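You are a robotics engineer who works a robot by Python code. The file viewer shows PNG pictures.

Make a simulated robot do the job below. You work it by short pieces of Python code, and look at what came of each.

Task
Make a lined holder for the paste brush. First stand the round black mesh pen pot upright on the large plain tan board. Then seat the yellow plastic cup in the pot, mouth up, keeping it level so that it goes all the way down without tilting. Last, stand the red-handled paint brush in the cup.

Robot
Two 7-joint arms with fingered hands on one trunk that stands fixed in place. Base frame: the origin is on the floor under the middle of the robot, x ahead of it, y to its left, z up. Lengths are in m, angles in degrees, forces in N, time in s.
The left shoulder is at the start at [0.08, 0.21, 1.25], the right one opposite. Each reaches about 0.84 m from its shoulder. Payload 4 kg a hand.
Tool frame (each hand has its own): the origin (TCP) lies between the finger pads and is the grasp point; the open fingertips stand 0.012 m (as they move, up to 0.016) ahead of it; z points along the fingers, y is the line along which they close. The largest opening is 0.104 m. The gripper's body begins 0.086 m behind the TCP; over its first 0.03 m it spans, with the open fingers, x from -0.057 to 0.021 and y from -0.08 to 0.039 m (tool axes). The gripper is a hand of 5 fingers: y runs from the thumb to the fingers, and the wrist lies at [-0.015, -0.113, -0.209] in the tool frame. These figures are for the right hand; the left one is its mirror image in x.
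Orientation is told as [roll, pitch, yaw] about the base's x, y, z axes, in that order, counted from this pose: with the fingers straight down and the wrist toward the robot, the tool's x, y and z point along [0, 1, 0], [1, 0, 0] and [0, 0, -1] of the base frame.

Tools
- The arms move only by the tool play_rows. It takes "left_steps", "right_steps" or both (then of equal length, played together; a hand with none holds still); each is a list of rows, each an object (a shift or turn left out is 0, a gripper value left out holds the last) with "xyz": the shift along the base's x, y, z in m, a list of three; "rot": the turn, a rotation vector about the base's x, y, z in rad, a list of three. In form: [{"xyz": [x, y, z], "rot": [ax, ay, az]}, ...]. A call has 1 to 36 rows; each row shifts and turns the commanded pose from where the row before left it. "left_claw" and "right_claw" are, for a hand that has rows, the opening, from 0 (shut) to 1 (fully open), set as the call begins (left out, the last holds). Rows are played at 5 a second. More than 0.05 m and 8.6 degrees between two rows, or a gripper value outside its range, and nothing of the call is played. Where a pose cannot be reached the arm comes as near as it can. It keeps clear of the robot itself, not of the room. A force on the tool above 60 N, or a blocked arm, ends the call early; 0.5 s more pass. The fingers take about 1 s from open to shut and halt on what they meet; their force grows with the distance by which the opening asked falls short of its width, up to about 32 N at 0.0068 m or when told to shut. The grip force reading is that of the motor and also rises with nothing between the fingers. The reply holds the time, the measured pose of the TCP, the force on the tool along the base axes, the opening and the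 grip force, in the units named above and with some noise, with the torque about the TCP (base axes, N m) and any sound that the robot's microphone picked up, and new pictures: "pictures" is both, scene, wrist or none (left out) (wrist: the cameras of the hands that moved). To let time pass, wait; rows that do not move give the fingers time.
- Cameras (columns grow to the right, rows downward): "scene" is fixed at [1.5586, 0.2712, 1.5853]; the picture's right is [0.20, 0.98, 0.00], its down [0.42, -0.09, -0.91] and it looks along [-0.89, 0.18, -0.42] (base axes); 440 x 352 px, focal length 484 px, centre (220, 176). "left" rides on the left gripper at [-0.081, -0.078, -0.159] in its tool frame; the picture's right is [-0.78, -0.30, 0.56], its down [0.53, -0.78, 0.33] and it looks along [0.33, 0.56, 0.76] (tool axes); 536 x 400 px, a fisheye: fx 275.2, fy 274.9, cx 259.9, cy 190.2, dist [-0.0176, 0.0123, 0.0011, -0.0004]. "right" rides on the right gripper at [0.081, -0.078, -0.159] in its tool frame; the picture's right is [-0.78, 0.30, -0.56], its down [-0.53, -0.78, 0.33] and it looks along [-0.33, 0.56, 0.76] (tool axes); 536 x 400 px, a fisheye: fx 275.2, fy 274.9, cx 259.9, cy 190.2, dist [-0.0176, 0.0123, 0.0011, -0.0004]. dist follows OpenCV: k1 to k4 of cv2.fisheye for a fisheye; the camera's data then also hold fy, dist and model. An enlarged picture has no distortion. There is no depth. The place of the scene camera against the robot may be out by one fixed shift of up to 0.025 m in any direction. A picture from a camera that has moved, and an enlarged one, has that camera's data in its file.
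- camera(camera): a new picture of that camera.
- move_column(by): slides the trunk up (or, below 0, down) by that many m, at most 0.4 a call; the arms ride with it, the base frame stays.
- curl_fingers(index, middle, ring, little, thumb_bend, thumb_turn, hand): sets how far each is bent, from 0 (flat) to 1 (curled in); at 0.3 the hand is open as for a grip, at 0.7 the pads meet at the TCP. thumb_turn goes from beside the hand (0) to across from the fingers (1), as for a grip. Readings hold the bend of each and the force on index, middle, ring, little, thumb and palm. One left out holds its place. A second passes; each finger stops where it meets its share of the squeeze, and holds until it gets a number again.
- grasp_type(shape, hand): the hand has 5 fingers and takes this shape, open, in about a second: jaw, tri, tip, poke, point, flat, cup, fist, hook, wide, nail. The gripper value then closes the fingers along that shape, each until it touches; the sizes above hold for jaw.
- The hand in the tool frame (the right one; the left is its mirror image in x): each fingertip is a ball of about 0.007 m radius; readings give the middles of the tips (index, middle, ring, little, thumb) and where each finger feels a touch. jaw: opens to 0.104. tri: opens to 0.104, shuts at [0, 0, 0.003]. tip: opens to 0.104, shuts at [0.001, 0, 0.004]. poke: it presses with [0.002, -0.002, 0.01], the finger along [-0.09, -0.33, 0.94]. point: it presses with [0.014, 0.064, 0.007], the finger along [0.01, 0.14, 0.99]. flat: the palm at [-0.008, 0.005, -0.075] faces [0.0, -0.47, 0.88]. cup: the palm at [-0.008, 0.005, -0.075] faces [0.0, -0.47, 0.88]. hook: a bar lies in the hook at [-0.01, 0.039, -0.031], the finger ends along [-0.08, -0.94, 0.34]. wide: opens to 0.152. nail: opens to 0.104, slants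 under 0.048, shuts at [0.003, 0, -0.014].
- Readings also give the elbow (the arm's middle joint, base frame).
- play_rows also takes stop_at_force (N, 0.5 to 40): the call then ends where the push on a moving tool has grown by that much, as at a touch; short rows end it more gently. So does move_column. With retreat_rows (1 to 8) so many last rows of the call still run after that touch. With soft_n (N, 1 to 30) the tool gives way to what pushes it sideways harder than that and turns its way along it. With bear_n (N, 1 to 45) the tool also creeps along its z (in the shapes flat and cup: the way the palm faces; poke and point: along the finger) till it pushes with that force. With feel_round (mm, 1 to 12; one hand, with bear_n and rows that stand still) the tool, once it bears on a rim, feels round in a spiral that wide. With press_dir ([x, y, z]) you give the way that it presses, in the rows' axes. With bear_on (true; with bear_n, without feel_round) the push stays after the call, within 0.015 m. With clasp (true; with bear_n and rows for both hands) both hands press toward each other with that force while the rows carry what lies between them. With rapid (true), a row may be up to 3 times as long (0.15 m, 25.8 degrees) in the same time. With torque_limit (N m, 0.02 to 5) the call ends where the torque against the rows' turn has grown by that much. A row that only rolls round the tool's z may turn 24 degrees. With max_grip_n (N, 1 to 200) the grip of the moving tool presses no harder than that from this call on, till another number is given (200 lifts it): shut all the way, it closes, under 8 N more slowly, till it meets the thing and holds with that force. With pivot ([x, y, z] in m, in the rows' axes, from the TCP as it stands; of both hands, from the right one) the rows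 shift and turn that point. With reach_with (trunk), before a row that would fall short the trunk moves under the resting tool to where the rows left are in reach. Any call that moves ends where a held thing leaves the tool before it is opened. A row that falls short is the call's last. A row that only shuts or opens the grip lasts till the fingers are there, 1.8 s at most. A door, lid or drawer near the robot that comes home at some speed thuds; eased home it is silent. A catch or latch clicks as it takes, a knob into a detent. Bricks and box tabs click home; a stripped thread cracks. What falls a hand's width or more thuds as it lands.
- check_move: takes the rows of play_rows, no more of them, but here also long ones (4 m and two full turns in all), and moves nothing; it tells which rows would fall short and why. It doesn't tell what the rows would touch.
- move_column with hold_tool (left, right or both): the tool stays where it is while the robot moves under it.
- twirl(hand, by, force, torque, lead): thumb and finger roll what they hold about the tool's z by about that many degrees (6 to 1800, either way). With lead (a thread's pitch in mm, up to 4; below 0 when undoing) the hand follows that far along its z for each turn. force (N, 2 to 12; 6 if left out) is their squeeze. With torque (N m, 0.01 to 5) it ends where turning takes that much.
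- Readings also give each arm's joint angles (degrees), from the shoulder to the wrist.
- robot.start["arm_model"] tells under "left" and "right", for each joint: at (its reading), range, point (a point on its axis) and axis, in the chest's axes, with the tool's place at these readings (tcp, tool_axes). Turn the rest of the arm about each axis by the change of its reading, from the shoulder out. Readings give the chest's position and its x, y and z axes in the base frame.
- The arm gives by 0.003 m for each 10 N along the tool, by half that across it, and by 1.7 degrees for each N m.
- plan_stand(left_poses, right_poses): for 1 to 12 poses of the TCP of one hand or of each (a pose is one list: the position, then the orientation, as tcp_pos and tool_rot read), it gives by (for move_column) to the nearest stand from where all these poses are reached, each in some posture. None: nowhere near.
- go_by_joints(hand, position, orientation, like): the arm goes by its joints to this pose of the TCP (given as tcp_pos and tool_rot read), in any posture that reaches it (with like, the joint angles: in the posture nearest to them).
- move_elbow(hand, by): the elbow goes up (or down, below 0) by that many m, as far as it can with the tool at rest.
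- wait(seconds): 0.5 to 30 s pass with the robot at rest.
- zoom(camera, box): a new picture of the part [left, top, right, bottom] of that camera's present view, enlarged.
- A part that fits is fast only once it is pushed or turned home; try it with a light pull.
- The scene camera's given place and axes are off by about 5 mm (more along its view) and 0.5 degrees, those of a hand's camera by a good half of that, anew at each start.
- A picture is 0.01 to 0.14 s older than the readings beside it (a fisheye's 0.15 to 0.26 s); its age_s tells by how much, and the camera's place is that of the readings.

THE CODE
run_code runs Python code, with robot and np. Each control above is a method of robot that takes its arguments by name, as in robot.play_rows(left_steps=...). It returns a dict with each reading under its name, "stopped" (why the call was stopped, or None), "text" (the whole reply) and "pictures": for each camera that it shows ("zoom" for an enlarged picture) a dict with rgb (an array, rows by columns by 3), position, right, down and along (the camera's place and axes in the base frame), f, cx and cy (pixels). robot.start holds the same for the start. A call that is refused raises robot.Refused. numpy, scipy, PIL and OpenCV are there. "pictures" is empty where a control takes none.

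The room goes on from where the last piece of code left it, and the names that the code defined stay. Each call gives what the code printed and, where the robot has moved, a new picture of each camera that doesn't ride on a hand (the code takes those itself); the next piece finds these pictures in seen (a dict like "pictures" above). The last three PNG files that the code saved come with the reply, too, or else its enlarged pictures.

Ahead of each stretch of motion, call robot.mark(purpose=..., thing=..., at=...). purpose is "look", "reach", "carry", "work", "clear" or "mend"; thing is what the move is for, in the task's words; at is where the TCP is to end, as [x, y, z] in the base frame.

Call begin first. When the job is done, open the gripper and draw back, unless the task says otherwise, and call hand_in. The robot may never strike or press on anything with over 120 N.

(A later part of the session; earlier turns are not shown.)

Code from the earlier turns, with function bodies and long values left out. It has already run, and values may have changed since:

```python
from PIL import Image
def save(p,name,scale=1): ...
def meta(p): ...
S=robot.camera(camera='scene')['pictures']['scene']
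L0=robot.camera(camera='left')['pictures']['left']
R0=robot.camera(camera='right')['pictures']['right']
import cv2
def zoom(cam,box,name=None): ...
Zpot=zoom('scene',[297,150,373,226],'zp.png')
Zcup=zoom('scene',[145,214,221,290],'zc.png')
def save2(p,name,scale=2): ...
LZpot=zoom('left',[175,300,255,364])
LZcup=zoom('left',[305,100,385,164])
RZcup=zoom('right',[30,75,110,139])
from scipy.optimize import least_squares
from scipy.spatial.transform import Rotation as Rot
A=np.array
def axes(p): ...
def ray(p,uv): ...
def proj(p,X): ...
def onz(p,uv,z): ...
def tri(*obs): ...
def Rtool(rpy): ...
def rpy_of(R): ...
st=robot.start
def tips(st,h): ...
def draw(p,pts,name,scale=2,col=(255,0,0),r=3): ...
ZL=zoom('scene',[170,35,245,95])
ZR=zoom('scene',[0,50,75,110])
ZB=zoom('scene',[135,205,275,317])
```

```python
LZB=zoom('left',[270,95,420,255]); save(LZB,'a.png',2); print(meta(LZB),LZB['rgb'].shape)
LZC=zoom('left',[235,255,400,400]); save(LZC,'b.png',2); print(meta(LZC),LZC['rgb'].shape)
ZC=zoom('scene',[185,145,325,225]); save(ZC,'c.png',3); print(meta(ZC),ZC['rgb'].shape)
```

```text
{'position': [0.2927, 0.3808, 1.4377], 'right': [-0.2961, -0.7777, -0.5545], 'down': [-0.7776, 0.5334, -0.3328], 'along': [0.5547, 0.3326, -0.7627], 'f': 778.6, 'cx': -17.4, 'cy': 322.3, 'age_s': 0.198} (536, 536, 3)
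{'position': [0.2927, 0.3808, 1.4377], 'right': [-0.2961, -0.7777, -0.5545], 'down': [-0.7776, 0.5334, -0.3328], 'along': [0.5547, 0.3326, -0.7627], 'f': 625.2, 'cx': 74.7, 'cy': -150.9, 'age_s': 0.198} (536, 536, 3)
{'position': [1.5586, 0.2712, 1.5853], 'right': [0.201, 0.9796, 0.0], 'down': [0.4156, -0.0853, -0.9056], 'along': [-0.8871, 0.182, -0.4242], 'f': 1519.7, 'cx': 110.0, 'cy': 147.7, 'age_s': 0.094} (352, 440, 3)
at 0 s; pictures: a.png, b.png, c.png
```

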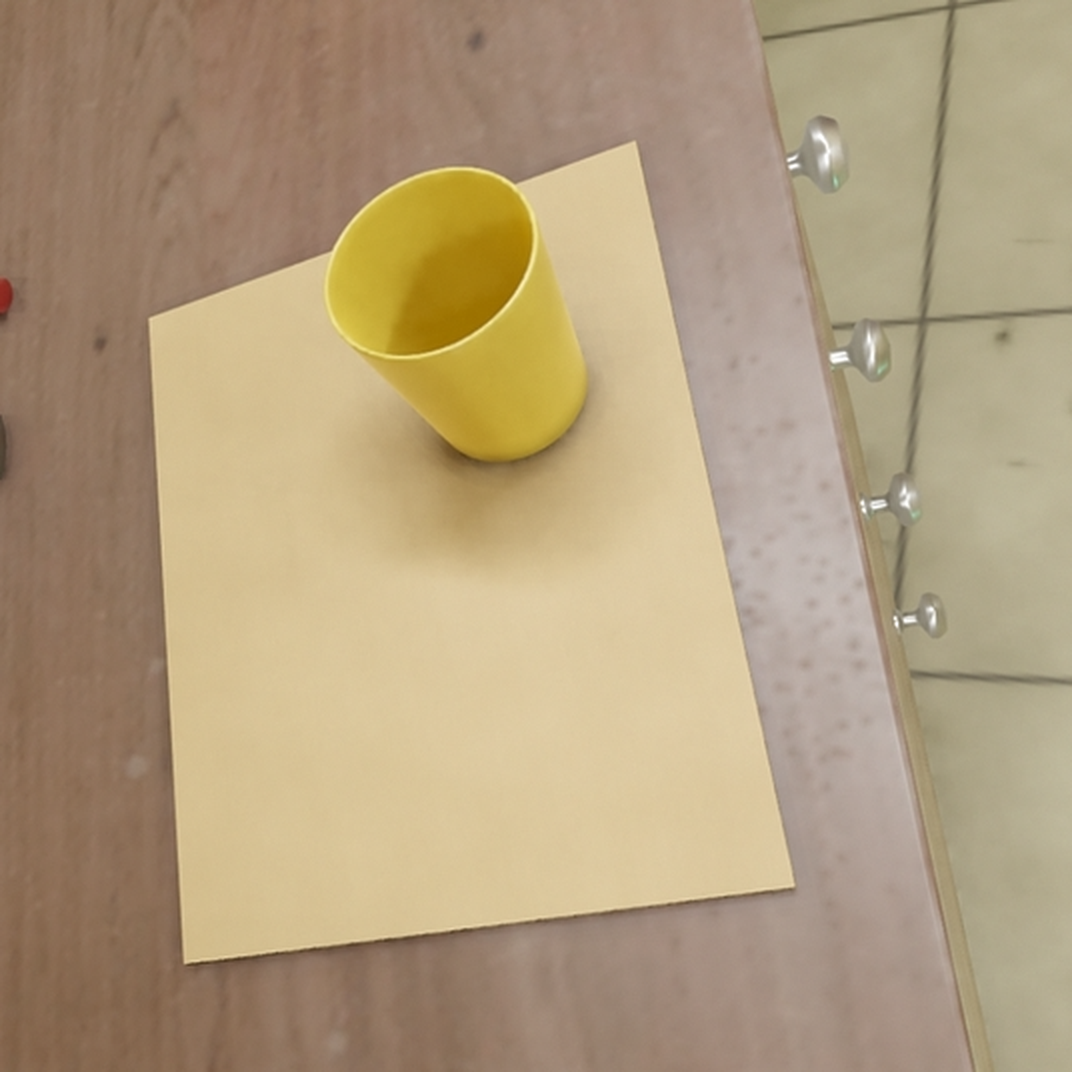

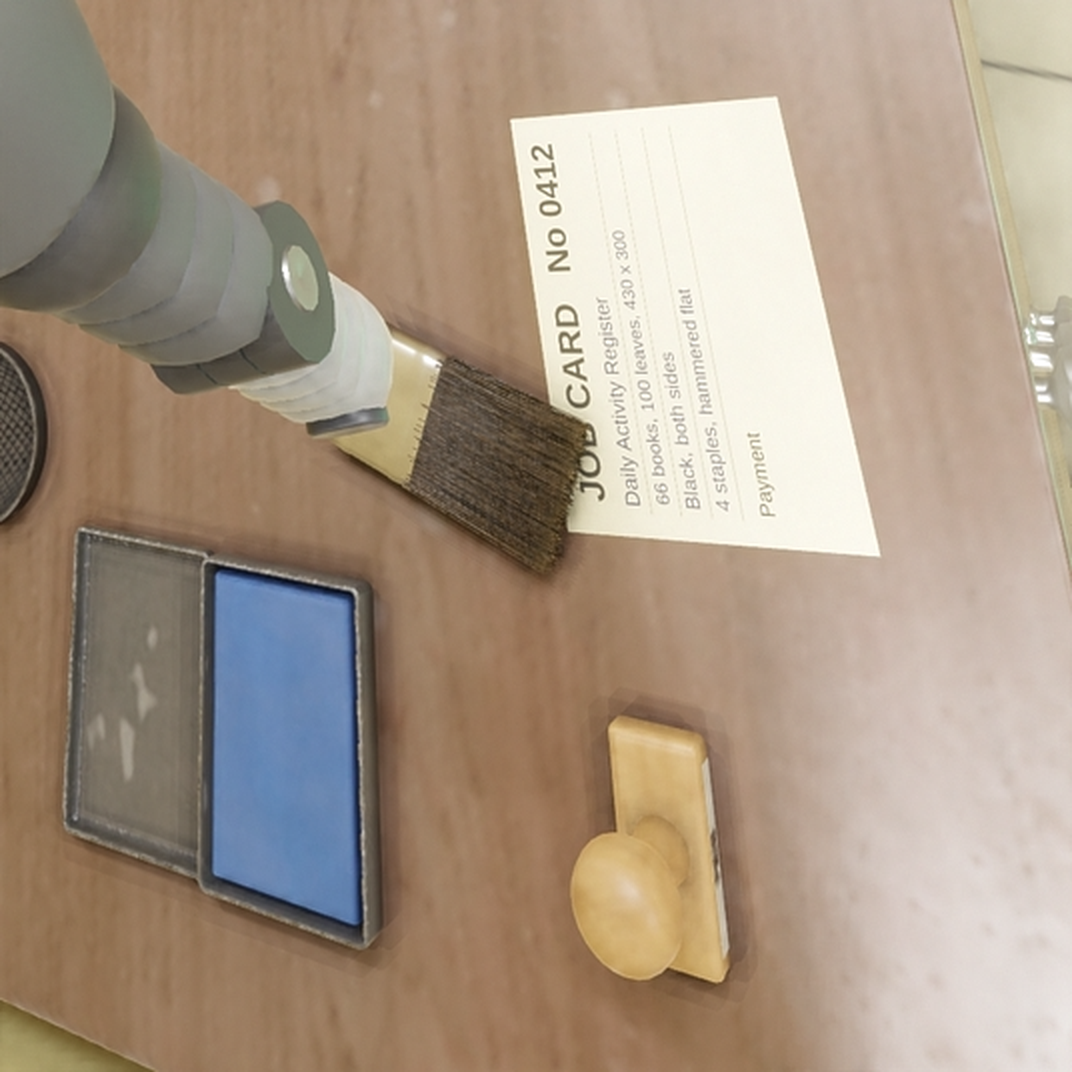

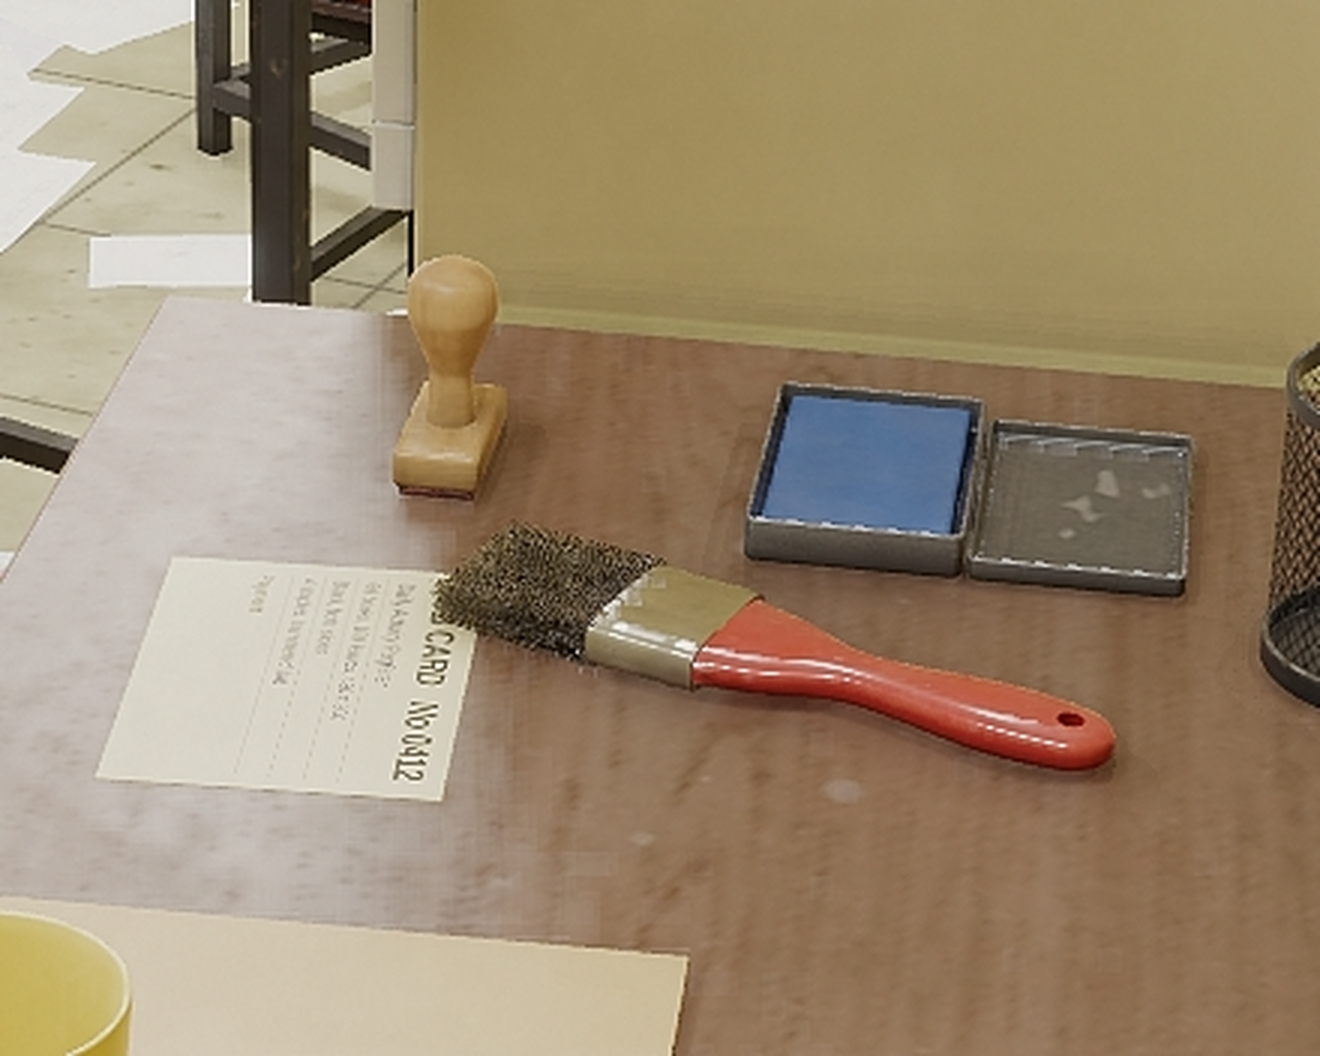

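```python
def corr(p,c):
    # c: 6-vector in camera frame (shift, rotvec)
    q=dict(p); Ax=axes(p)
    q['position']=A(p['position'])+Ax.T@c[:3]
    Rn=Rot.from_rotvec(c[3:6]).as_matrix().T@Ax
    q['right'],q['down'],q['along']=Rn
    return q
def P(u,v,s): return (u/s,v/s)
feat={
'b1':[('S',ZB,P(105,847,3)),('L',LZB,P(636,141,2)),('L',LZcup,P(821,255,2)),('R',R0,P(230,249,2))],
'b2':[('S',ZB,P(1035,950,3)),('L',LZB,P(149,319,2)),('R',RZcup,P(632,219,2))],
'b3':[('S',ZB,P(1160,240,3)),('L',LZB,P(184,963,2))],
'b4':[('S',ZB,P(415,174,3)),('L',LZB,P(795,886,2)),('R',R0,P(10,388,2))],
'c1':[('S',ZC,P(96,777,3)),('L',LZC,P(777,97,2))],
'c2':[('S',ZC,P(442,801,3)),('L',LZC,P(510,119,2))],
'c3':[('S',ZC,P(174,558,3)),('L',LZC,P(880,556,2))],
'k2':[('S',ZB,P(1159,967,3)),('L',LZB,P(100,344,2)),('R',RZcup,P(558,149,2))],
'k1':[('S',S,P(478,975,3)),('L',LZcup,P(502,54,2)),('R',R0,P(263,193,2))],
'sp':[('S',ZC,P(842,792,3)),('L',LZC,P(268,187,2))],
'pad':[('S',ZC,P(1067,533,3)),('L',LZC,P(153,636,2))],
}
zoff={'b1':.002,'b2':.002,'b3':.002,'b4':.002,'c1':0,'c2':0,'c3':0,'k1':0,'k2':0,'sp':0,'pad':0.002}
known=[('S',ZL,P(*uv,2),X) for uv,X in zip([(376,522),(461,533),(541,505),(615,402),(304,388)],tips(st,'left'))]
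tr=tips(st,'right'); known+=[('S',ZR,P(194,535,2),tr[0]),('S',ZR,P(91,560,2),tr[1]),('S',ZR,P(268,372,2),tr[4])]
names=list(feat)
def res(x):
    C={'S':x[0:6],'L':x[6:12],'R':x[12:18]}; zt=x[18]; r=[]
    for i,n in enumerate(names):
        X=A([x[19+2*i],x[20+2*i],zt+zoff[n]])
        for c,p,uv in feat[n]:
            sig=0.0008 if p['f']>600 else 0.002
            r+=list((proj(corr(p,C[c]),X)[0]-uv)/p['f']/sig)
    for c,p,uv,X in known: r+=list((proj(corr(p,C[c]),X)[0]-uv)/p['f']/0.002)
    r+=list(x[0:3]/0.015)+list(x[3:6]/0.007)+list(x[6:9]/0.003)+list(x[9:12]/0.006)+list(x[12:15]/0.003)+list(x[15:18]/0.006)
    return A(r)
x0=np.r_[np.zeros(18),0.9,np.concatenate([onz(feat[n][1][1],feat[n][1][2],.9)[:2] for n in names])]
so=least_squares(res,x0); x=so.x
print(x[:6],x[6:12],x[12:18],x[18]); print(np.round(so.fun,1))
cov=np.linalg.inv(so.jac.T@so.jac); print(np.sqrt(np.diag(cov))[:21])
F={n:x[19+2*i:21+2*i] for i,n in enumerate(names)}; print(F)
for a,b in [('b1','b2'),('b2','b3'),('b3','b4'),('b4','b1'),('c1','c2'),('c1','c3')]: print(a,b,np.linalg.norm(F[a]-F[b]),np.degrees(np.arctan2(*(F[b]-F[a])[::-1])))
CS,CL,CR=x[0:6],x[6:12],x[12:18]; ZT=x[18]
```

```text
[-0.003   0.0183  0.0072 -0.0083  0.0004  0.0008] [ 0.0005  0.0014  0.0072 -0.0024 -0.0029  0.002 ] [ 0.0029  0.0018 -0.0025  0.0028 -0.0004 -0.0002] 0.8802145354764346
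[-0.3 -0.  -0.   0.1 -0.4  0.2  1.   0.8  0.1  0.3  0.4 -0.5 -0.4 -0.1
  0.2  0.3  0.1  0.1  0.   0.6 -0.   0.  -0.1  0.3 -0.3  0.  -0.1  0.
 -0.1 -0.3 -0.  -0.  -0.2 -0.4 -0.1 -0.   0.1 -0.8  0.1 -0.2  0.1 -0.2
 -0.   0.2 -0.1  0.2  0.5  0.2  0.4 -0.3  0.2 -0.1  0.2  0.1  0.1  0.
 -0.1  0.5 -0.1 -0.2  0.2  0.2 -0.6  0.8  0.7  0.2  0.2  0.5  0.2 -0.8
 -0.5 -0.1 -0.2  1.2  0.5 -1.2  0.1  0.1  0.2  0.5  2.4 -0.4 -0.5  0.3
  1.   0.6 -0.8  0.5 -0.1 -0. ]
[0.0046 0.0031 0.0038 0.0024 0.0037 0.0024 0.0022 0.0024 0.0017 0.0036
 0.0035 0.0032 0.0024 0.0025 0.0023 0.0036 0.0039 0.0039 0.0023 0.0025
 0.0016]
{'b1': array([0.7112, 0.2789]), 'b2': array([0.7888, 0.4794]), 'b3': array([0.5089, 0.5871]), 'b4': array([0.4316, 0.3863]), 'c1': array([0.3707, 0.4399]), 'c2': array([0.4054, 0.5394]), 'c3': array([0.2311, 0.4882]), 'k2': array([0.7964, 0.506 ]), 'k1': array([0.8074, 0.2987]), 'sp': array([0.4246, 0.6588]), 'pad': array([0.2785, 0.7826])}
b1 b2 0.21507388362063218 68.83578669880923
b2 b3 0.2999322090151268 158.97110232582392
b3 b4 0.21509467292055207 -111.06441683266426
b4 b1 0.2995576123925885 -21.024814529157055
c1 c2 0.10536035244798013 70.77993545359357
c1 c3 0.14777939072205767 160.93551490446845
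at 0 s; pictures: none, as the robot has not moved
```

```python
cS=lambda p:corr(p,CS); cL=lambda p:corr(p,CL); cR=lambda p:corr(p,CR)
def circ(c,r,n=72):
    t=np.linspace(0,2*np.pi,n,endpoint=False); return np.c_[c[0]+r*np.cos(t),c[1]+r*np.sin(t),np.full(n,c[2])]
def fitcirc(obs,x0,z=None):
    def f(x):
        zz=x[3] if z is None else z; r=[]
        for p,pts in obs:
            pr=proj(p,circ([x[0],x[1],zz],x[2],1440))
            for uv in pts:
                X=onz(p,uv,zz); sgn=np.sign(np.hypot(X[0]-x[0],X[1]-x[1])-x[2])
                r.append(sgn*np.min(np.linalg.norm(pr-uv,axis=1))/p['f']*1000)
        return A(r)
    s=least_squares(f,x0 if z is None else x0[:3],diff_step=1e-4,x_scale=0.001); return s.x,np.round(s.fun,1)
h=lambda L,s=2:[A(a)/s for a in L]
cuprim=fitcirc([(cS(ZB),h([(291,285),(603,272),(450,363),(455,193)],3)),
 (cL(LZcup),h([(200,560),(470,306),(627,440),(360,692),(290,375),(540,615),(585,345),(240,650)])),
 (cR(RZcup),h([(382,470),(530,365),(797,535),(645,636),(700,405),(470,590)]))],[0.64,0.36,0.038,0.98]); print('cup rim',cuprim)
cupbase=fitcirc([(cS(ZB),h([(450,689),(360,655),(400,682),(520,677),(570,640)],3)),(cL(LZcup),h([(550,894),(480,878),(650,862),(715,780)])),(cR(RZcup),h([(660,824),(560,795),(750,795)]))],[0.64,0.36,0.03],z=0.884);print('cup base',cupbase)
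potrim=fitcirc([(cS(Zpot),[(157,88),(291,98),(222,65)]),(cL(LZpot),h([(227,590),(400,313),(380,833),(280,402),(270,765)]))],[0.38,0.85,0.04,0.98]);print('pot rim',potrim)
potbase=fitcirc([(cS(Zpot),[(144,222),(274,236),(210,258),(170,249)]),(cL(LZpot),h([(883,510),(830,675),(840,365),(720,746)]))],[0.38,0.85,0.04],z=0.881);print('pot base',potbase)
for n,uv,z in [('handle end',(1115,738),.889),('hole',(1070,718),.895),('ferr/handle near',(693,655),.895),('ferr/handle far',(762,598),.895),('ferr/brist near',(587,628),.896),('ferr/br far',(665,565),.896),('tip near',(432,598),.895),('tip far',(515,524),.895),('neck far',(860,655),.893),('neck near',(845,697),.886),('bulge far',(1030,690),.893),('bulge near',(1000,757),.886)]:
    print(n,onz(cS(ZC),A(uv)/3,z))
print(tri((cS(ZC),P(587,628,3)),(cL(LZC),P(443,362,2))),tri((cS(ZC),P(665,565,3)),(cL(LZC),P(410,484,2))))
print('wall',onz(cL(LZpot),P(521,95,2),.88),onz(cL(LZpot),P(430,1060,2),.88),onz(cS(Zpot),(333,350),.88),onz(cS(Zpot),(308,107),.88),onz(cS(S),P(1115,1050,3),.88))
print('side',onz(cS(ZC),P(165,298,3),.88),onz(cS(ZC),P(1280,388,3),.88))
print('stamp',tri((cS(ZC),P(453,298,3)),(cL(LZC),P(626,905,2))))
print('pad',[onz(cS(ZC),A(uv)/3,.88) for uv in [(745,558),(1185,595)]])
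print('tin',onz(cS(S),P(927,862,3),.92))
```

```text
cup rim (array([0.6433, 0.3703, 0.037 , 0.9831]), array([-0.7,  0.3,  0.7, -0.4, -0.4,  0.2, -0.3, -0.3,  0.8, -0.8,  0.2,
       -0.6,  0.2, -0.5, -1.1,  0.2,  1.3,  1.9]))
cup base (array([0.6437, 0.3706, 0.0287]), array([-0. , -0.5,  0.2,  0.1,  0.2,  0.2, -0.2,  0.8, -0.1,  0.4, -0.9,
       -0.1]))
pot rim (array([0.381 , 0.8531, 0.0409, 0.9775]), array([ 0.3, -0.1, -0.4,  0.6,  0.4, -0.5, -1.3,  0.8]))
pot base (array([0.3807, 0.8547, 0.041 ]), array([ 1. , -0.8,  0.8,  1.3,  1. , -1.9, -0.8,  0.9]))
handle end [0.425  0.7439 0.889 ]
hole [0.4206 0.7308 0.895 ]
ferr/handle near [0.3586 0.63   0.895 ]
ferr/handle far [0.3261 0.6619 0.895 ]
ferr/brist near [0.3364 0.6018 0.896 ]
ferr/br far [0.2995 0.6373 0.896 ]
tip near [0.3048 0.5591 0.895 ]
tip far [0.2591 0.5975 0.895 ]
neck far [0.3656 0.682  0.893 ]
neck near [0.3785 0.6734 0.886 ]
bulge far [0.3979 0.7262 0.893 ]
bulge near [0.424  0.7079 0.886 ]
(array([0.3311, 0.6036, 0.8933]), [0.0004, 0.0004]) (array([0.2969, 0.6372, 0.8942]), [0.001, 0.001])
wall [0.4775 0.8901 0.88  ] [0.3097 0.9603 0.88  ] [0.5364 0.8632 0.88  ] [0.2242 0.9975 0.88  ] [0.9535 0.6826 0.88  ]
side [0.0203 0.5217 0.88  ] [0.1799 0.8983 0.88  ]
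stamp (array([0.1777, 0.5946, 0.9412]), [0.0002, 0.0002])
pad [array([0.2698, 0.6734, 0.88  ]), array([0.3244, 0.8062, 0.88  ])]
tin [0.8028 0.6132 0.92  ]
at 0 s; pictures: none, as the robot has not moved
```

```python
M=st['arm_model']['left']
q0=A(M['at']); rng=A(M['range']); Pj=A(M['point']); Aj=A(M['axis']); Aj=Aj/np.linalg.norm(Aj,axis=1)[:,None]
T0p=A(M['tcp']); T0R=A(M['tool_axes']).T
def fk(q,chest=A([0.0031,0.0025,1.2496])):
    R=np.eye(3);t=np.zeros(3);pts=[]
    for i in range(7):
        pts.append(R@Pj[i]+t+chest)
        Ri=Rot.from_rotvec(Aj[i]*np.radians(q[i]-q0[i])).as_matrix()
        t=t+R@(Pj[i]-Ri@Pj[i]); R=R@Ri
    return R@T0p+t+chest,R@T0R,A(pts)
def Rside(al,ph):
    a,p=np.radians([al,ph]); z=A([np.cos(a)*np.cos(p),np.sin(a)*np.cos(p),-np.sin(p)]); y=A([-np.sin(a),np.cos(a),0]); return np.c_[np.cross(y,z),y,z]
def Rtop(psi): return Rside(psi-90,90)
def ik(p,R,qs,dz=0):
    ch=A([0.0031,0.0025,1.2496+dz])
    def f(q):
        a,b,_=fk(q,ch); return np.r_[(a-p)*1000,Rot.from_matrix(b@R.T).as_rotvec()*200,(q-qs)*0.003]
    s=least_squares(f,np.clip(qs,rng[:,0]+.1,rng[:,1]-.1),bounds=(rng[:,0],rng[:,1])); return s.x,np.linalg.norm(s.fun[:6]),fk(s.x,ch)[2]
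POT=A([0.381,0.8535]); CUP=A([0.6435,0.3705])
U=A([np.cos(np.radians(-21.05)),np.sin(np.radians(-21.05))]); V=A([-U[1],U[0]])
uv=lambda p:A([p[0]*U[0]+p[1]*U[1],p[0]*V[0]+p[1]*V[1]])
xy=lambda u,v:u*U+v*V
for al in (30,45,60):
  for ph in (25,35,45):
    R=Rside(al,ph); p=np.r_[POT,0.952]; w=p+R@A([0.015,-0.113,-0.209])
    print(al,ph,w,np.linalg.norm(w-[0.08,0.21,1.25]).round(3),np.linalg.norm(w-[0.08,0.21,1.15]).round(3), robot.plan_stand(left_poses=[list(p)+list(rpy_of(R))])['text'])
for n,uvp in [('tipn',(590,420)),('tipf',(548,573)),('fn',(443,362)),('ff',(410,484))]: print(n,onz(cL(LZC),A(uvp)/2,.893))
```

```text
30 25 [0.268  0.6578 1.0267] 0.534 0.501 by: -0.2
30 35 [0.2818 0.6657 1.0596] 0.534 0.507 by: -0.2
30 45 [0.3003 0.6764 1.0892] 0.54 0.519 by: -0.1
45 25 [0.3225 0.6352 1.0267] 0.538 0.505 by: -0.2
45 35 [0.3338 0.6465 1.0596] 0.54 0.513 by: -0.2
45 45 [0.3489 0.6616 1.0892] 0.55 0.529 by: -0.1
60 25 [0.381  0.6275 1.0267] 0.561 0.529 by: -0.2
60 35 [0.389  0.6413 1.0596] 0.564 0.538 by: -0.2
60 45 [0.3997 0.6598 1.0892] 0.575 0.555 by: -0.1
tipn [0.2954 0.5575 0.893 ]
tipf [0.2562 0.5963 0.893 ]
fn [0.3312 0.6042 0.893 ]
ff [0.2968 0.6366 0.893 ]
at 0 s; pictures: scene
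```

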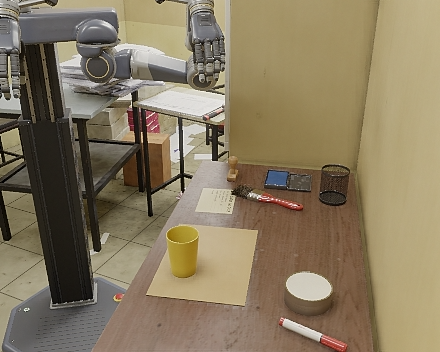

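```python
rs=np.random.default_rng(0)
def allik(p,R,dz,n=25):
    out=[]
    for k in range(n):
        qs=q0 if k==0 else rs.uniform(rng[:,0],rng[:,1])
        q,e,pts=ik(p,R,qs,dz)
        if e<1:
            m=np.min(np.minimum(q-rng[:,0],rng[:,1]-q))
            out.append((m,q,pts[3]))
    out.sort(key=lambda a:-a[0]); return out
PLACE=xy(0.35,0.65); print(PLACE)
keys={'pot45/40':(np.r_[POT,.952],Rside(45,40)),'place':(np.r_[PLACE,.954],Rside(10,40)),'cup':(np.r_[CUP,.975],Rtop(60)),'seat':(np.r_[PLACE,.99],Rtop(70)),
 'brush':(A([.398,.712,.889]),Rtop(139)),'stand':(np.r_[PLACE,1.065],Rside(10,0)),'above':(np.r_[PLACE,1.2],Rside(10,0))}
for dz in (0,-0.12):
  for k,(p,R) in keys.items():
    q,e,pts=ik(p,R,q0,dz); print(dz,k,np.round(q),round(e,1),pts[3])
def rows_to(p0,R0,p1,R1,n=1):
    rv=Rot.from_matrix(R1@R0.T).as_rotvec()
    return [{'xyz':((p1-p0)/n).tolist(),'rot':(rv/n).tolist()} for _ in range(n)]
p_s=A(st['left_tcp_pos']);R_s=Rtool(st['left_tool_rot'])
print(robot.check_move(left_steps=rows_to(p_s,R_s,*keys['pot45/40'],10))['text'])
```

```text
[0.5601 0.4809]
0 pot45/40 [ 76.  55. -45.  43. -14. -50. 126.] 0.0 [0.1256 0.4436 1.0658]
0 place [ 59.  26. -51.  90. -24. -67. 116.] 0.0 [0.1301 0.3216 0.9753]
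0 cup [ 34.  67. -64.  59.  21. -89.  74.] 0.0 [0.2961 0.3803 1.1278]
0 seat [ 53.  64. -62.  72.  19. -95.  71.] 0.0 [0.2253 0.4332 1.1096]
0 brush [ 53.  73. -70.  12.  30. -85. 104.] 0.0 [0.2385 0.448  1.1556]
0 stand [ 62.  14. -47.  95. -59. -36. 155.] 0.0 [0.0954 0.2693 0.9557]
0 above [ 48.  28. -32. 107. -33. -54. 127.] 0.0 [0.1567 0.3125 0.9779]
-0.12 pot45/40 [ 77.  63. -42.  54.  -6. -64. 114.] 0.0 [0.1256 0.4665 0.9792]
-0.12 place [ 56.  42. -49.  99. -12. -86. 110.] 0.0 [0.1736 0.3776 0.8983]
-0.12 cup [ 34.  81. -61.  59.  30. -99.  70.] 0.0 [0.3157 0.3894 1.0756]
-0.12 seat [  52.   79.  -58.   71.   29. -105.   68.] 0.0 [0.2487 0.4503 1.0629]
-0.12 brush [  59.   81.  -65.   27.   27. -101.  100.] 0.0 [0.2165 0.4725 1.0738]
-0.12 stand [ 49.  26. -33. 106. -36. -52. 129.] 0.0 [0.1483 0.305  0.853 ]
-0.12 above [ 46.  51. -29. 107. -20. -73. 119.] 0.0 [0.2263 0.3767 0.9267]
every row is in reach
left fingertips at the last pose, as now bent (base frame): [[0.343, 0.898, 0.957], [0.336, 0.891, 0.943], [0.325, 0.882, 0.933], [0.31, 0.863, 0.933], [0.423, 0.812, 0.953]]
at 0 s; pictures: scene
```

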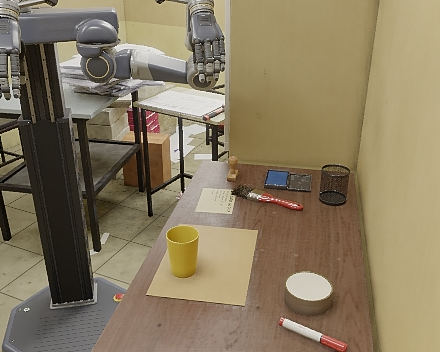

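```python
from scipy.spatial.transform import Slerp
from scipy.interpolate import CubicSpline
last=st
def pose(r=None):
    r=r or last; return A(r['left_tcp_pos']),Rtool(r['left_tool_rot'])
def show(r):
    print('stopped:',r.get('stopped'))
    for k in ('time_s','left_tcp_pos','left_tool_rot','left_force','left_moment','left_finger_gap','left_grip_force','left_finger forces','left_joint angles','left_elbow','chest position'):
        print(' ',k,r.get(k))
    print(r['text'].splitlines()[-1]); 
    for l in r['text'].splitlines():
        if not l.startswith(('left_','right_','chest','trunk','time_s')): print('  >',l)
def path(way,vmax=0.036,wmax=7.5,nmin=3,start=None):
    """smooth eased path through waypoints [(p,R)], returns rows"""
    W=[start or pose()]+way
    ps=A([w[0] for w in W]); Rs=Rot.from_matrix(A([w[1] for w in W]))
    seg=[max(np.linalg.norm(ps[i+1]-ps[i])/vmax,np.degrees((Rs[i+1]*Rs[i].inv()).magnitude())/wmax,1e-3) for i in range(len(W)-1)]
    s=np.r_[0,np.cumsum(seg)]; L=s[-1]
    from scipy.interpolate import PchipInterpolator
    fp=PchipInterpolator(s,ps) if len(W)>2 else (lambda t:ps[0]+np.outer(t/L,ps[1]-ps[0]))
    fr=Slerp(s,Rs)
    n=max(nmin,int(np.ceil(L+2)))
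    while True:
        w=np.minimum(1,np.minimum(np.arange(n)+.7,n-np.arange(n)-.3)/2.7); t=np.clip(np.r_[0,np.cumsum(w)]/w.sum()*L,0,L)
        pp=fp(t); rr=fr(t)
        dp=np.diff(pp,axis=0); dr=(rr[1:]*rr[:-1].inv()).as_rotvec()
        if np.linalg.norm(dp,axis=1).max()<0.049 and np.degrees(np.linalg.norm(dr,axis=1).max())<8.5: break
        n+=1
    return [{'xyz':a.tolist(),'rot':b.tolist()} for a,b in zip(dp,dr)]
def play(rows,**kw):
    global last
    last=robot.play_rows(left_steps=rows,**kw); show(last); return last
Rg=Rside(45,40); G=np.r_[POT,0.950]; P1=G-0.11*Rg[:,2]
rows=path([(P1,Rg)]); print(len(rows),robot.check_move(left_steps=rows)['text'])
robot.mark(purpose='reach',thing='black mesh pen pot',at=G.tolist())
last=robot.grasp_type(shape='tri',hand='left'); print(last['left_bend'],last['left_fingertips'])
play(path([(P1,Rg)]))
L1=robot.camera(camera='left')['pictures']['left']
draw(cL(L1),[circ(np.r_[POT,.9775],.041),circ(np.r_[POT,.881],.041)],'a.png',2,r=1)
```

```text
21 every row is in reach
left fingertips at the last pose, as now bent (base frame): [[0.284, 0.837, 1.025], [0.276, 0.831, 1.012], [0.265, 0.822, 1.001], [0.25, 0.802, 1.002], [0.363, 0.751, 1.021]]
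[0.31, 0.3, 0.93, 0.92, 0.3, 0.97] [[-0.0085, 0.0577, 0.0035], [0.0088, 0.0585, 0.0036], [0.0254, -0.0077, -0.0524], [0.0369, -0.0092, -0.0557], [-0.0002, -0.0586, 0.0018]]
stopped: None
  time_s 6.2
  left_tcp_pos [0.3213, 0.7928, 1.0222]
  left_tool_rot [-49.9, 0.1, 135.1]
  left_force [-0.4, -0.1, 0.6]
  left_moment [0.01, 0.0, 0.03]
  left_finger_gap 0.1018
  left_grip_force 0.0
  left_finger forces [0.0, 0.0, 0.0, 0.0, 0.0, 0.1]
  left_joint angles [73.6, 38.7, -17.5, 78.0, -20.8, -65.1, 98.3]
  left_elbow [0.1217, 0.3765, 1.0036]
  chest position [0.0031, 0.0025, 1.2492]
chest axes: [[1.0, 0.0, -0.0022], [0.0, 1.0, -0.0016], [0.0022, 0.0016, 1.0]]
  > left joints allow a turn about the tool's z of: [60.0, -130.0]
at 6 s; pictures: scene, a.png
```

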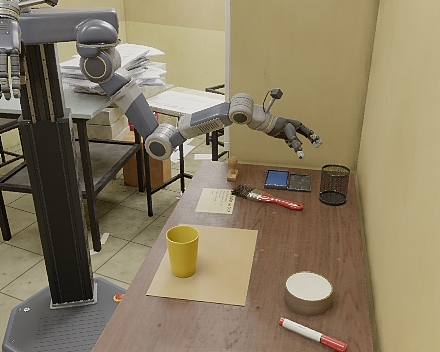

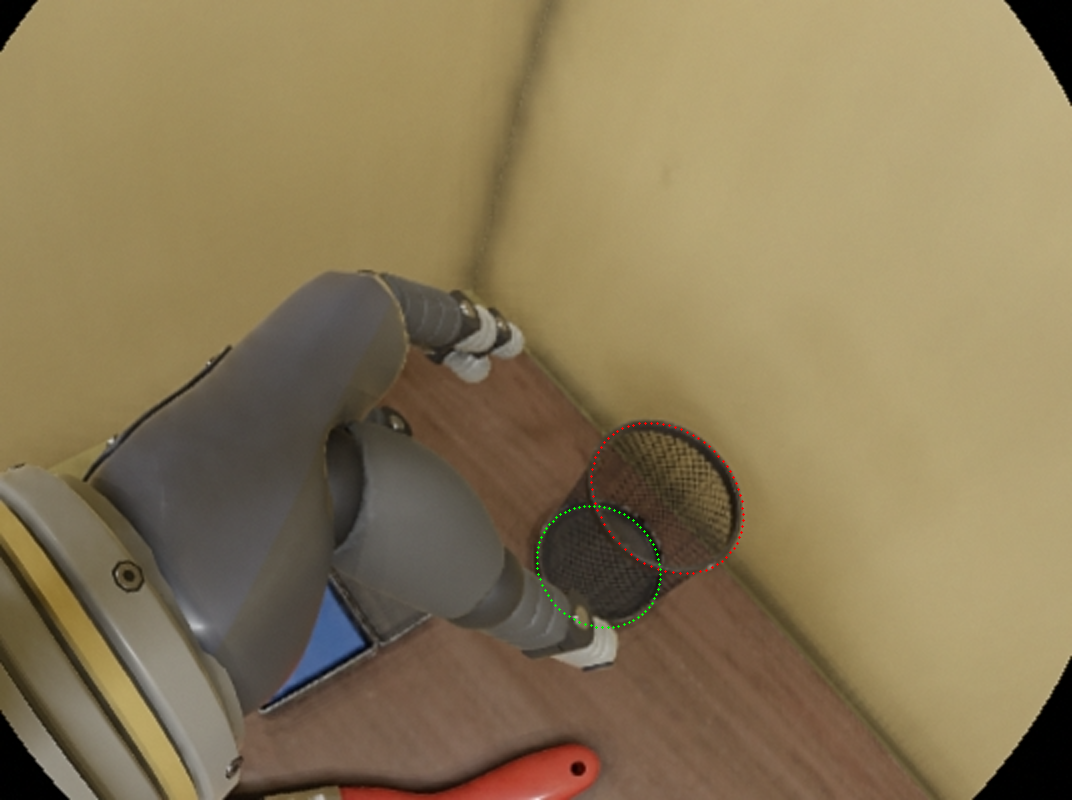

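```python
Z1=zoom('scene',[255,90,355,210]); 
draw(cS(Z1),[tips(last,'left'),circ(np.r_[POT,.9775],.041),A([last['left_tcp_pos']])],'a.png',3,r=2)
LZ1=zoom('left',[255,200,385,325]); draw(cL(LZ1),[circ(np.r_[POT,.9775],.041),circ(np.r_[POT,.881],.041),tips(last,'left')],'b.png',2,r=2)
LZ1h=zoom('left',[150,120,290,240]); draw(cL(LZ1h),[tips(last,'left')],'c.png',2,r=3)
```

```text
at 6 s; pictures: a.png, b.png, c.png
```

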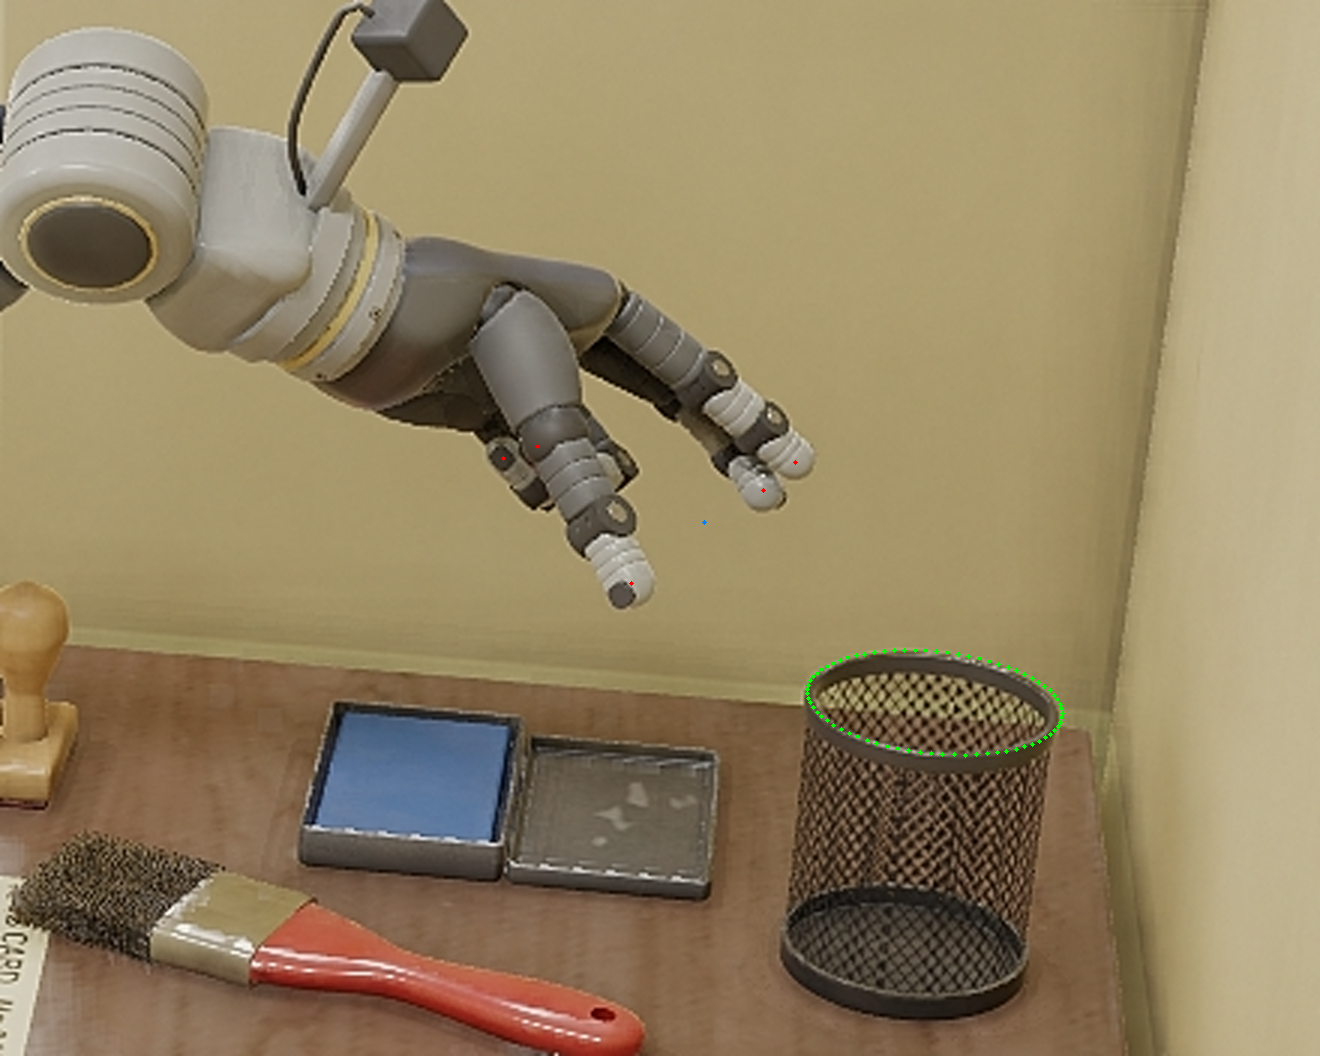

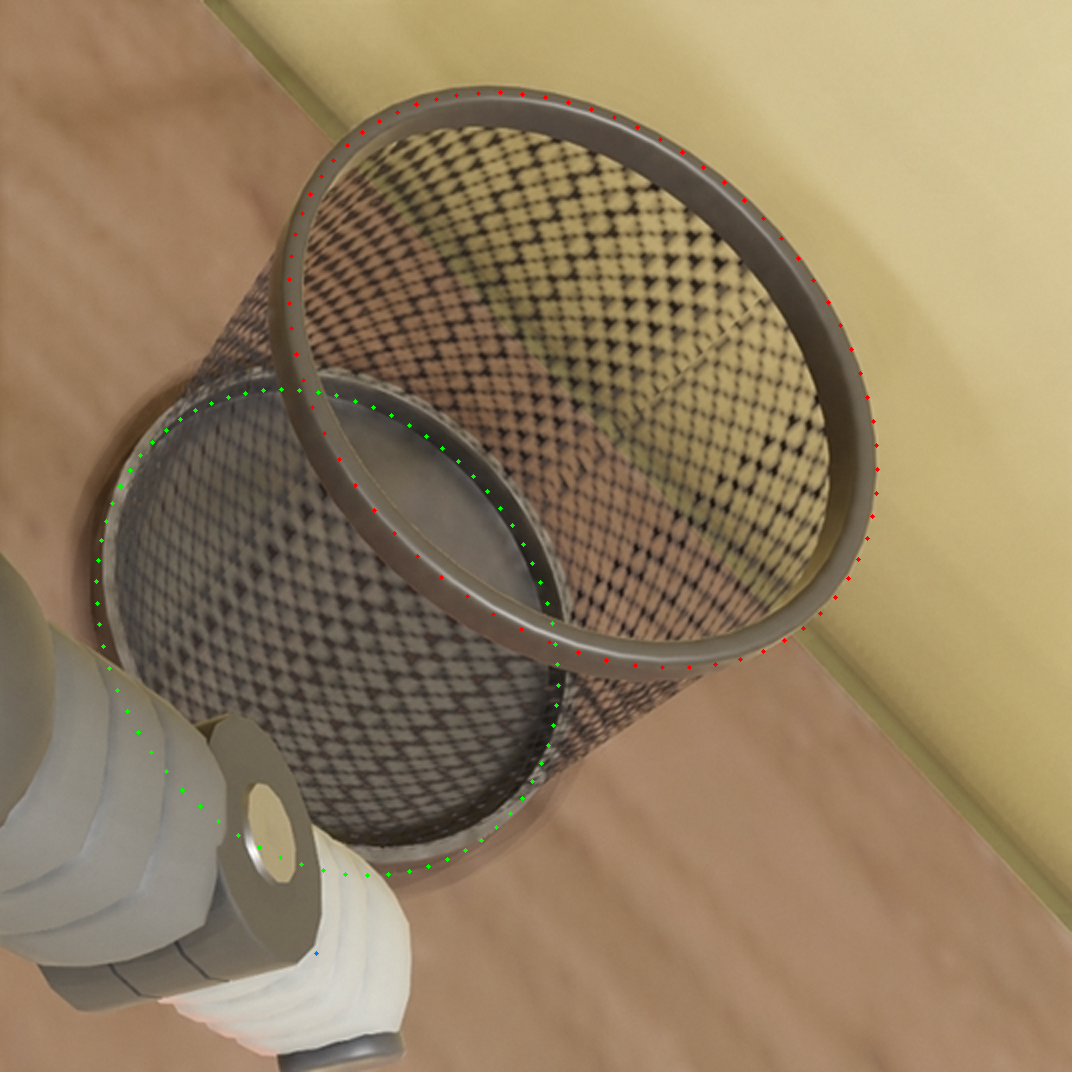

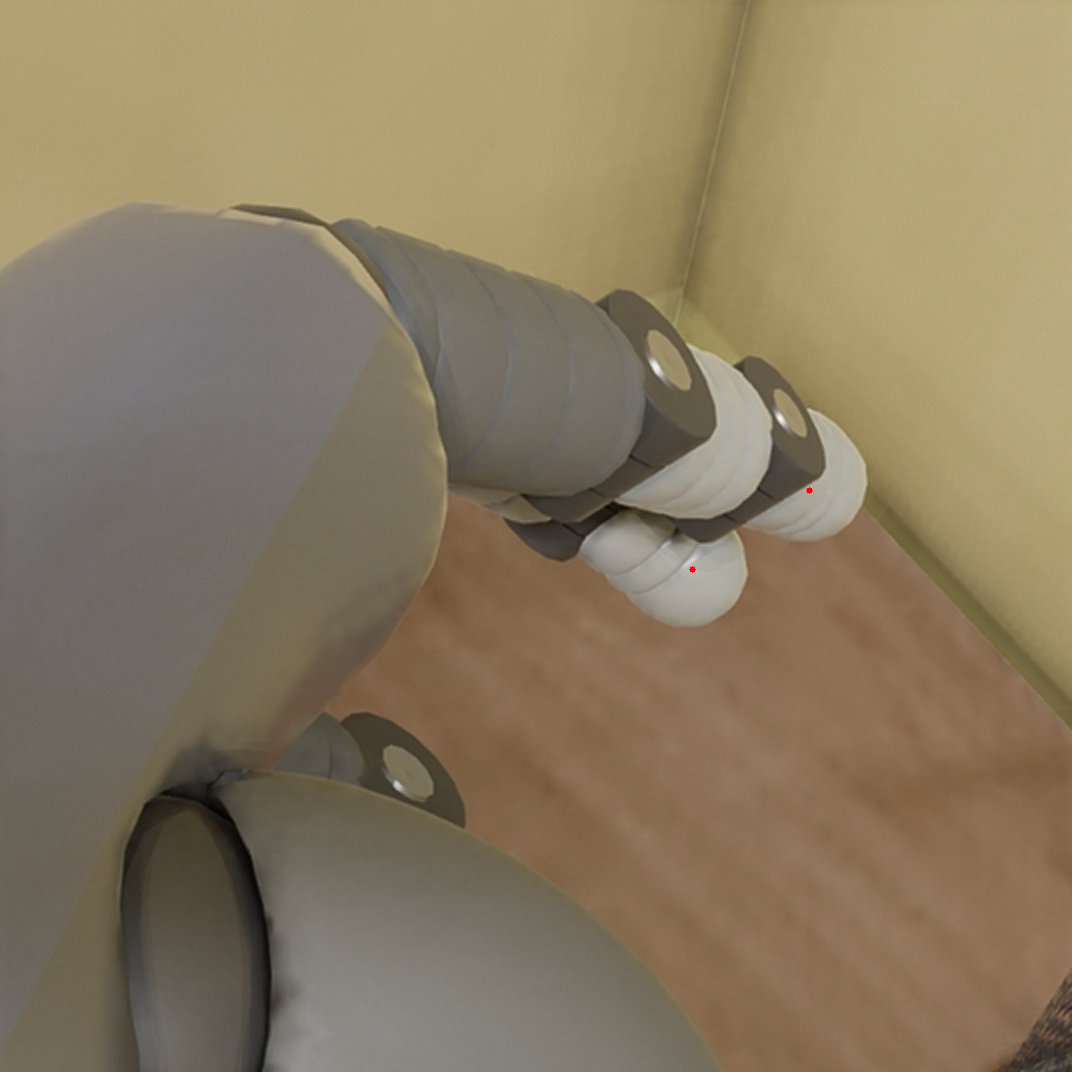

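```python
p,R=pose()
X,e=tri((cS(Z1),P(622,462,3)),(cL(LZ1h),P(407,772,2))); pip=R.T@(X-p); print('ring PIP side',pip,e)
X,e=tri((cS(Z1),P(720,368,3)),(cL(LZ1h),P(668,360,2))); print('index PIP side',R.T@(X-p),e)
X,e=tri((cS(Z1),P(617,513,3)),(cL(LZ1),P(270,833,2))); print('thumb IP side',R.T@(X-p),e)
pr=fitcirc([(cS(Zpot),[(157,88),(291,98),(222,65)]),(cL(LZpot),h([(227,590),(400,313),(380,833),(280,402),(270,765)])),(cL(LZ1),h([(490,85),(877,450),(690,152),(340,142),(820,610)]))],[0.38,0.85,0.04,0.977]);print('pot rim',pr)
pi_=fitcirc([(cL(LZ1),h([(303,280),(450,555),(650,641),(330,190),(760,612)]))],[0.38,0.85,0.04],z=pr[0][3]);print('pot inner',pi_)
```

```text
ring PIP side [ 0.0241  0.0268 -0.0341] [0.0005, 0.0005]
index PIP side [-0.0175  0.0459 -0.0367] [0.0004, 0.0004]
thumb IP side [-0.01   -0.0541 -0.0186] [0.0001, 0.0001]
pot rim (array([0.3808, 0.8541, 0.0413, 0.9772]), array([ 0.6, -1. , -0.5, -0.7,  0.6, -2.4, -2.1, -1.1,  1.3,  0.5,  0.8,
        0.8, -0.2]))
pot inner (array([0.3802, 0.8537, 0.0381]), array([ 0.4, -1.4,  1.8, -0.3, -0.8]))
at 6 s; pictures: none, as the robot has not moved
```

```python
POT=A([0.3805,0.854]); hd=A([np.cos(np.pi/4),np.sin(np.pi/4)])
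G=np.r_[POT+0.003*hd,0.952]
robot.mark(purpose='reach',thing='black mesh pen pot',at=G.tolist())
last=robot.grasp_type(shape='jaw',hand='left')
rows=path([(G,Rg)],vmax=0.02)
play(rows,left_claw=1.0)
if not last['stopped']:
    play([{'xyz':[0,0,0]}]*2,left_claw=0.0,max_grip_n=10)
    print(last['left_fingertips'],last['left_bend'])
L2=robot.camera(camera='left')['pictures']['left']
draw(cL(L2),[circ(np.r_[POT,.9772],.041),circ(np.r_[POT,.881],.041)],'a.png',2,r=1)
Z2=zoom('scene',[285,125,375,215]); draw(cS(Z2),[tips(last,'left'),circ(np.r_[POT,.9772],.041)],'b.png',3,r=2)
```

```text
stopped: None
  time_s 9.2
  left_tcp_pos [0.3807, 0.8545, 0.9517]
  left_tool_rot [-49.9, 0.1, 135.1]
  left_force [-0.2, 0.2, -0.7]
  left_moment [0.0, 0.01, 0.01]
  left_finger_gap 0.1038
  left_grip_force 0.1
  left_finger forces [0.0, 0.1, 0.0, 0.1, 0.0, 0.0]
  left_joint angles [66.4, 50.2, -17.3, 44.1, -28.7, -47.6, 114.4]
  left_elbow [0.1591, 0.4113, 1.0442]
  chest position [0.0033, 0.0027, 1.2492]
chest axes: [[1.0, 0.0, -0.0024], [0.0, 1.0, -0.0018], [0.0024, 0.0018, 1.0]]
  > left joints allow a turn about the tool's z of: [120.0, -60.0]
stopped: None
  time_s 10.8
  left_tcp_pos [0.3806, 0.8544, 0.9515]
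  left_tool_rot [-49.9, 0.1, 135.1]
  left_force [-0.3, 0.2, -0.3]
  left_moment [-0.01, 0.02, 0.04]
  left_finger_gap 0.073
  left_grip_force 10.1
  left_finger forces [5.3, 2.5, 1.5, 0.0, 9.9, 0.0]
  left_joint angles [66.4, 50.2, -17.3, 44.1, -28.7, -47.6, 114.4]
  left_elbow [0.1591, 0.4113, 1.0442]
  chest position [0.0034, 0.0028, 1.2492]
chest axes: [[1.0, 0.0, -0.0025], [0.0, 1.0, -0.0018], [0.0025, 0.0018, 1.0]]
  > left joints allow a turn about the tool's z of: [120.0, -60.0]
[[-0.006, 0.0443, 0.0041], [0.0106, 0.0454, 0.0038], [0.0281, 0.0426, -0.0004], [0.0422, 0.0367, -0.0106], [-0.0013, -0.0419, 0.0032]] [0.41, 0.41, 0.43, 0.47, 0.43, 0.99]
at 11 s; pictures: scene, a.png, b.png
```

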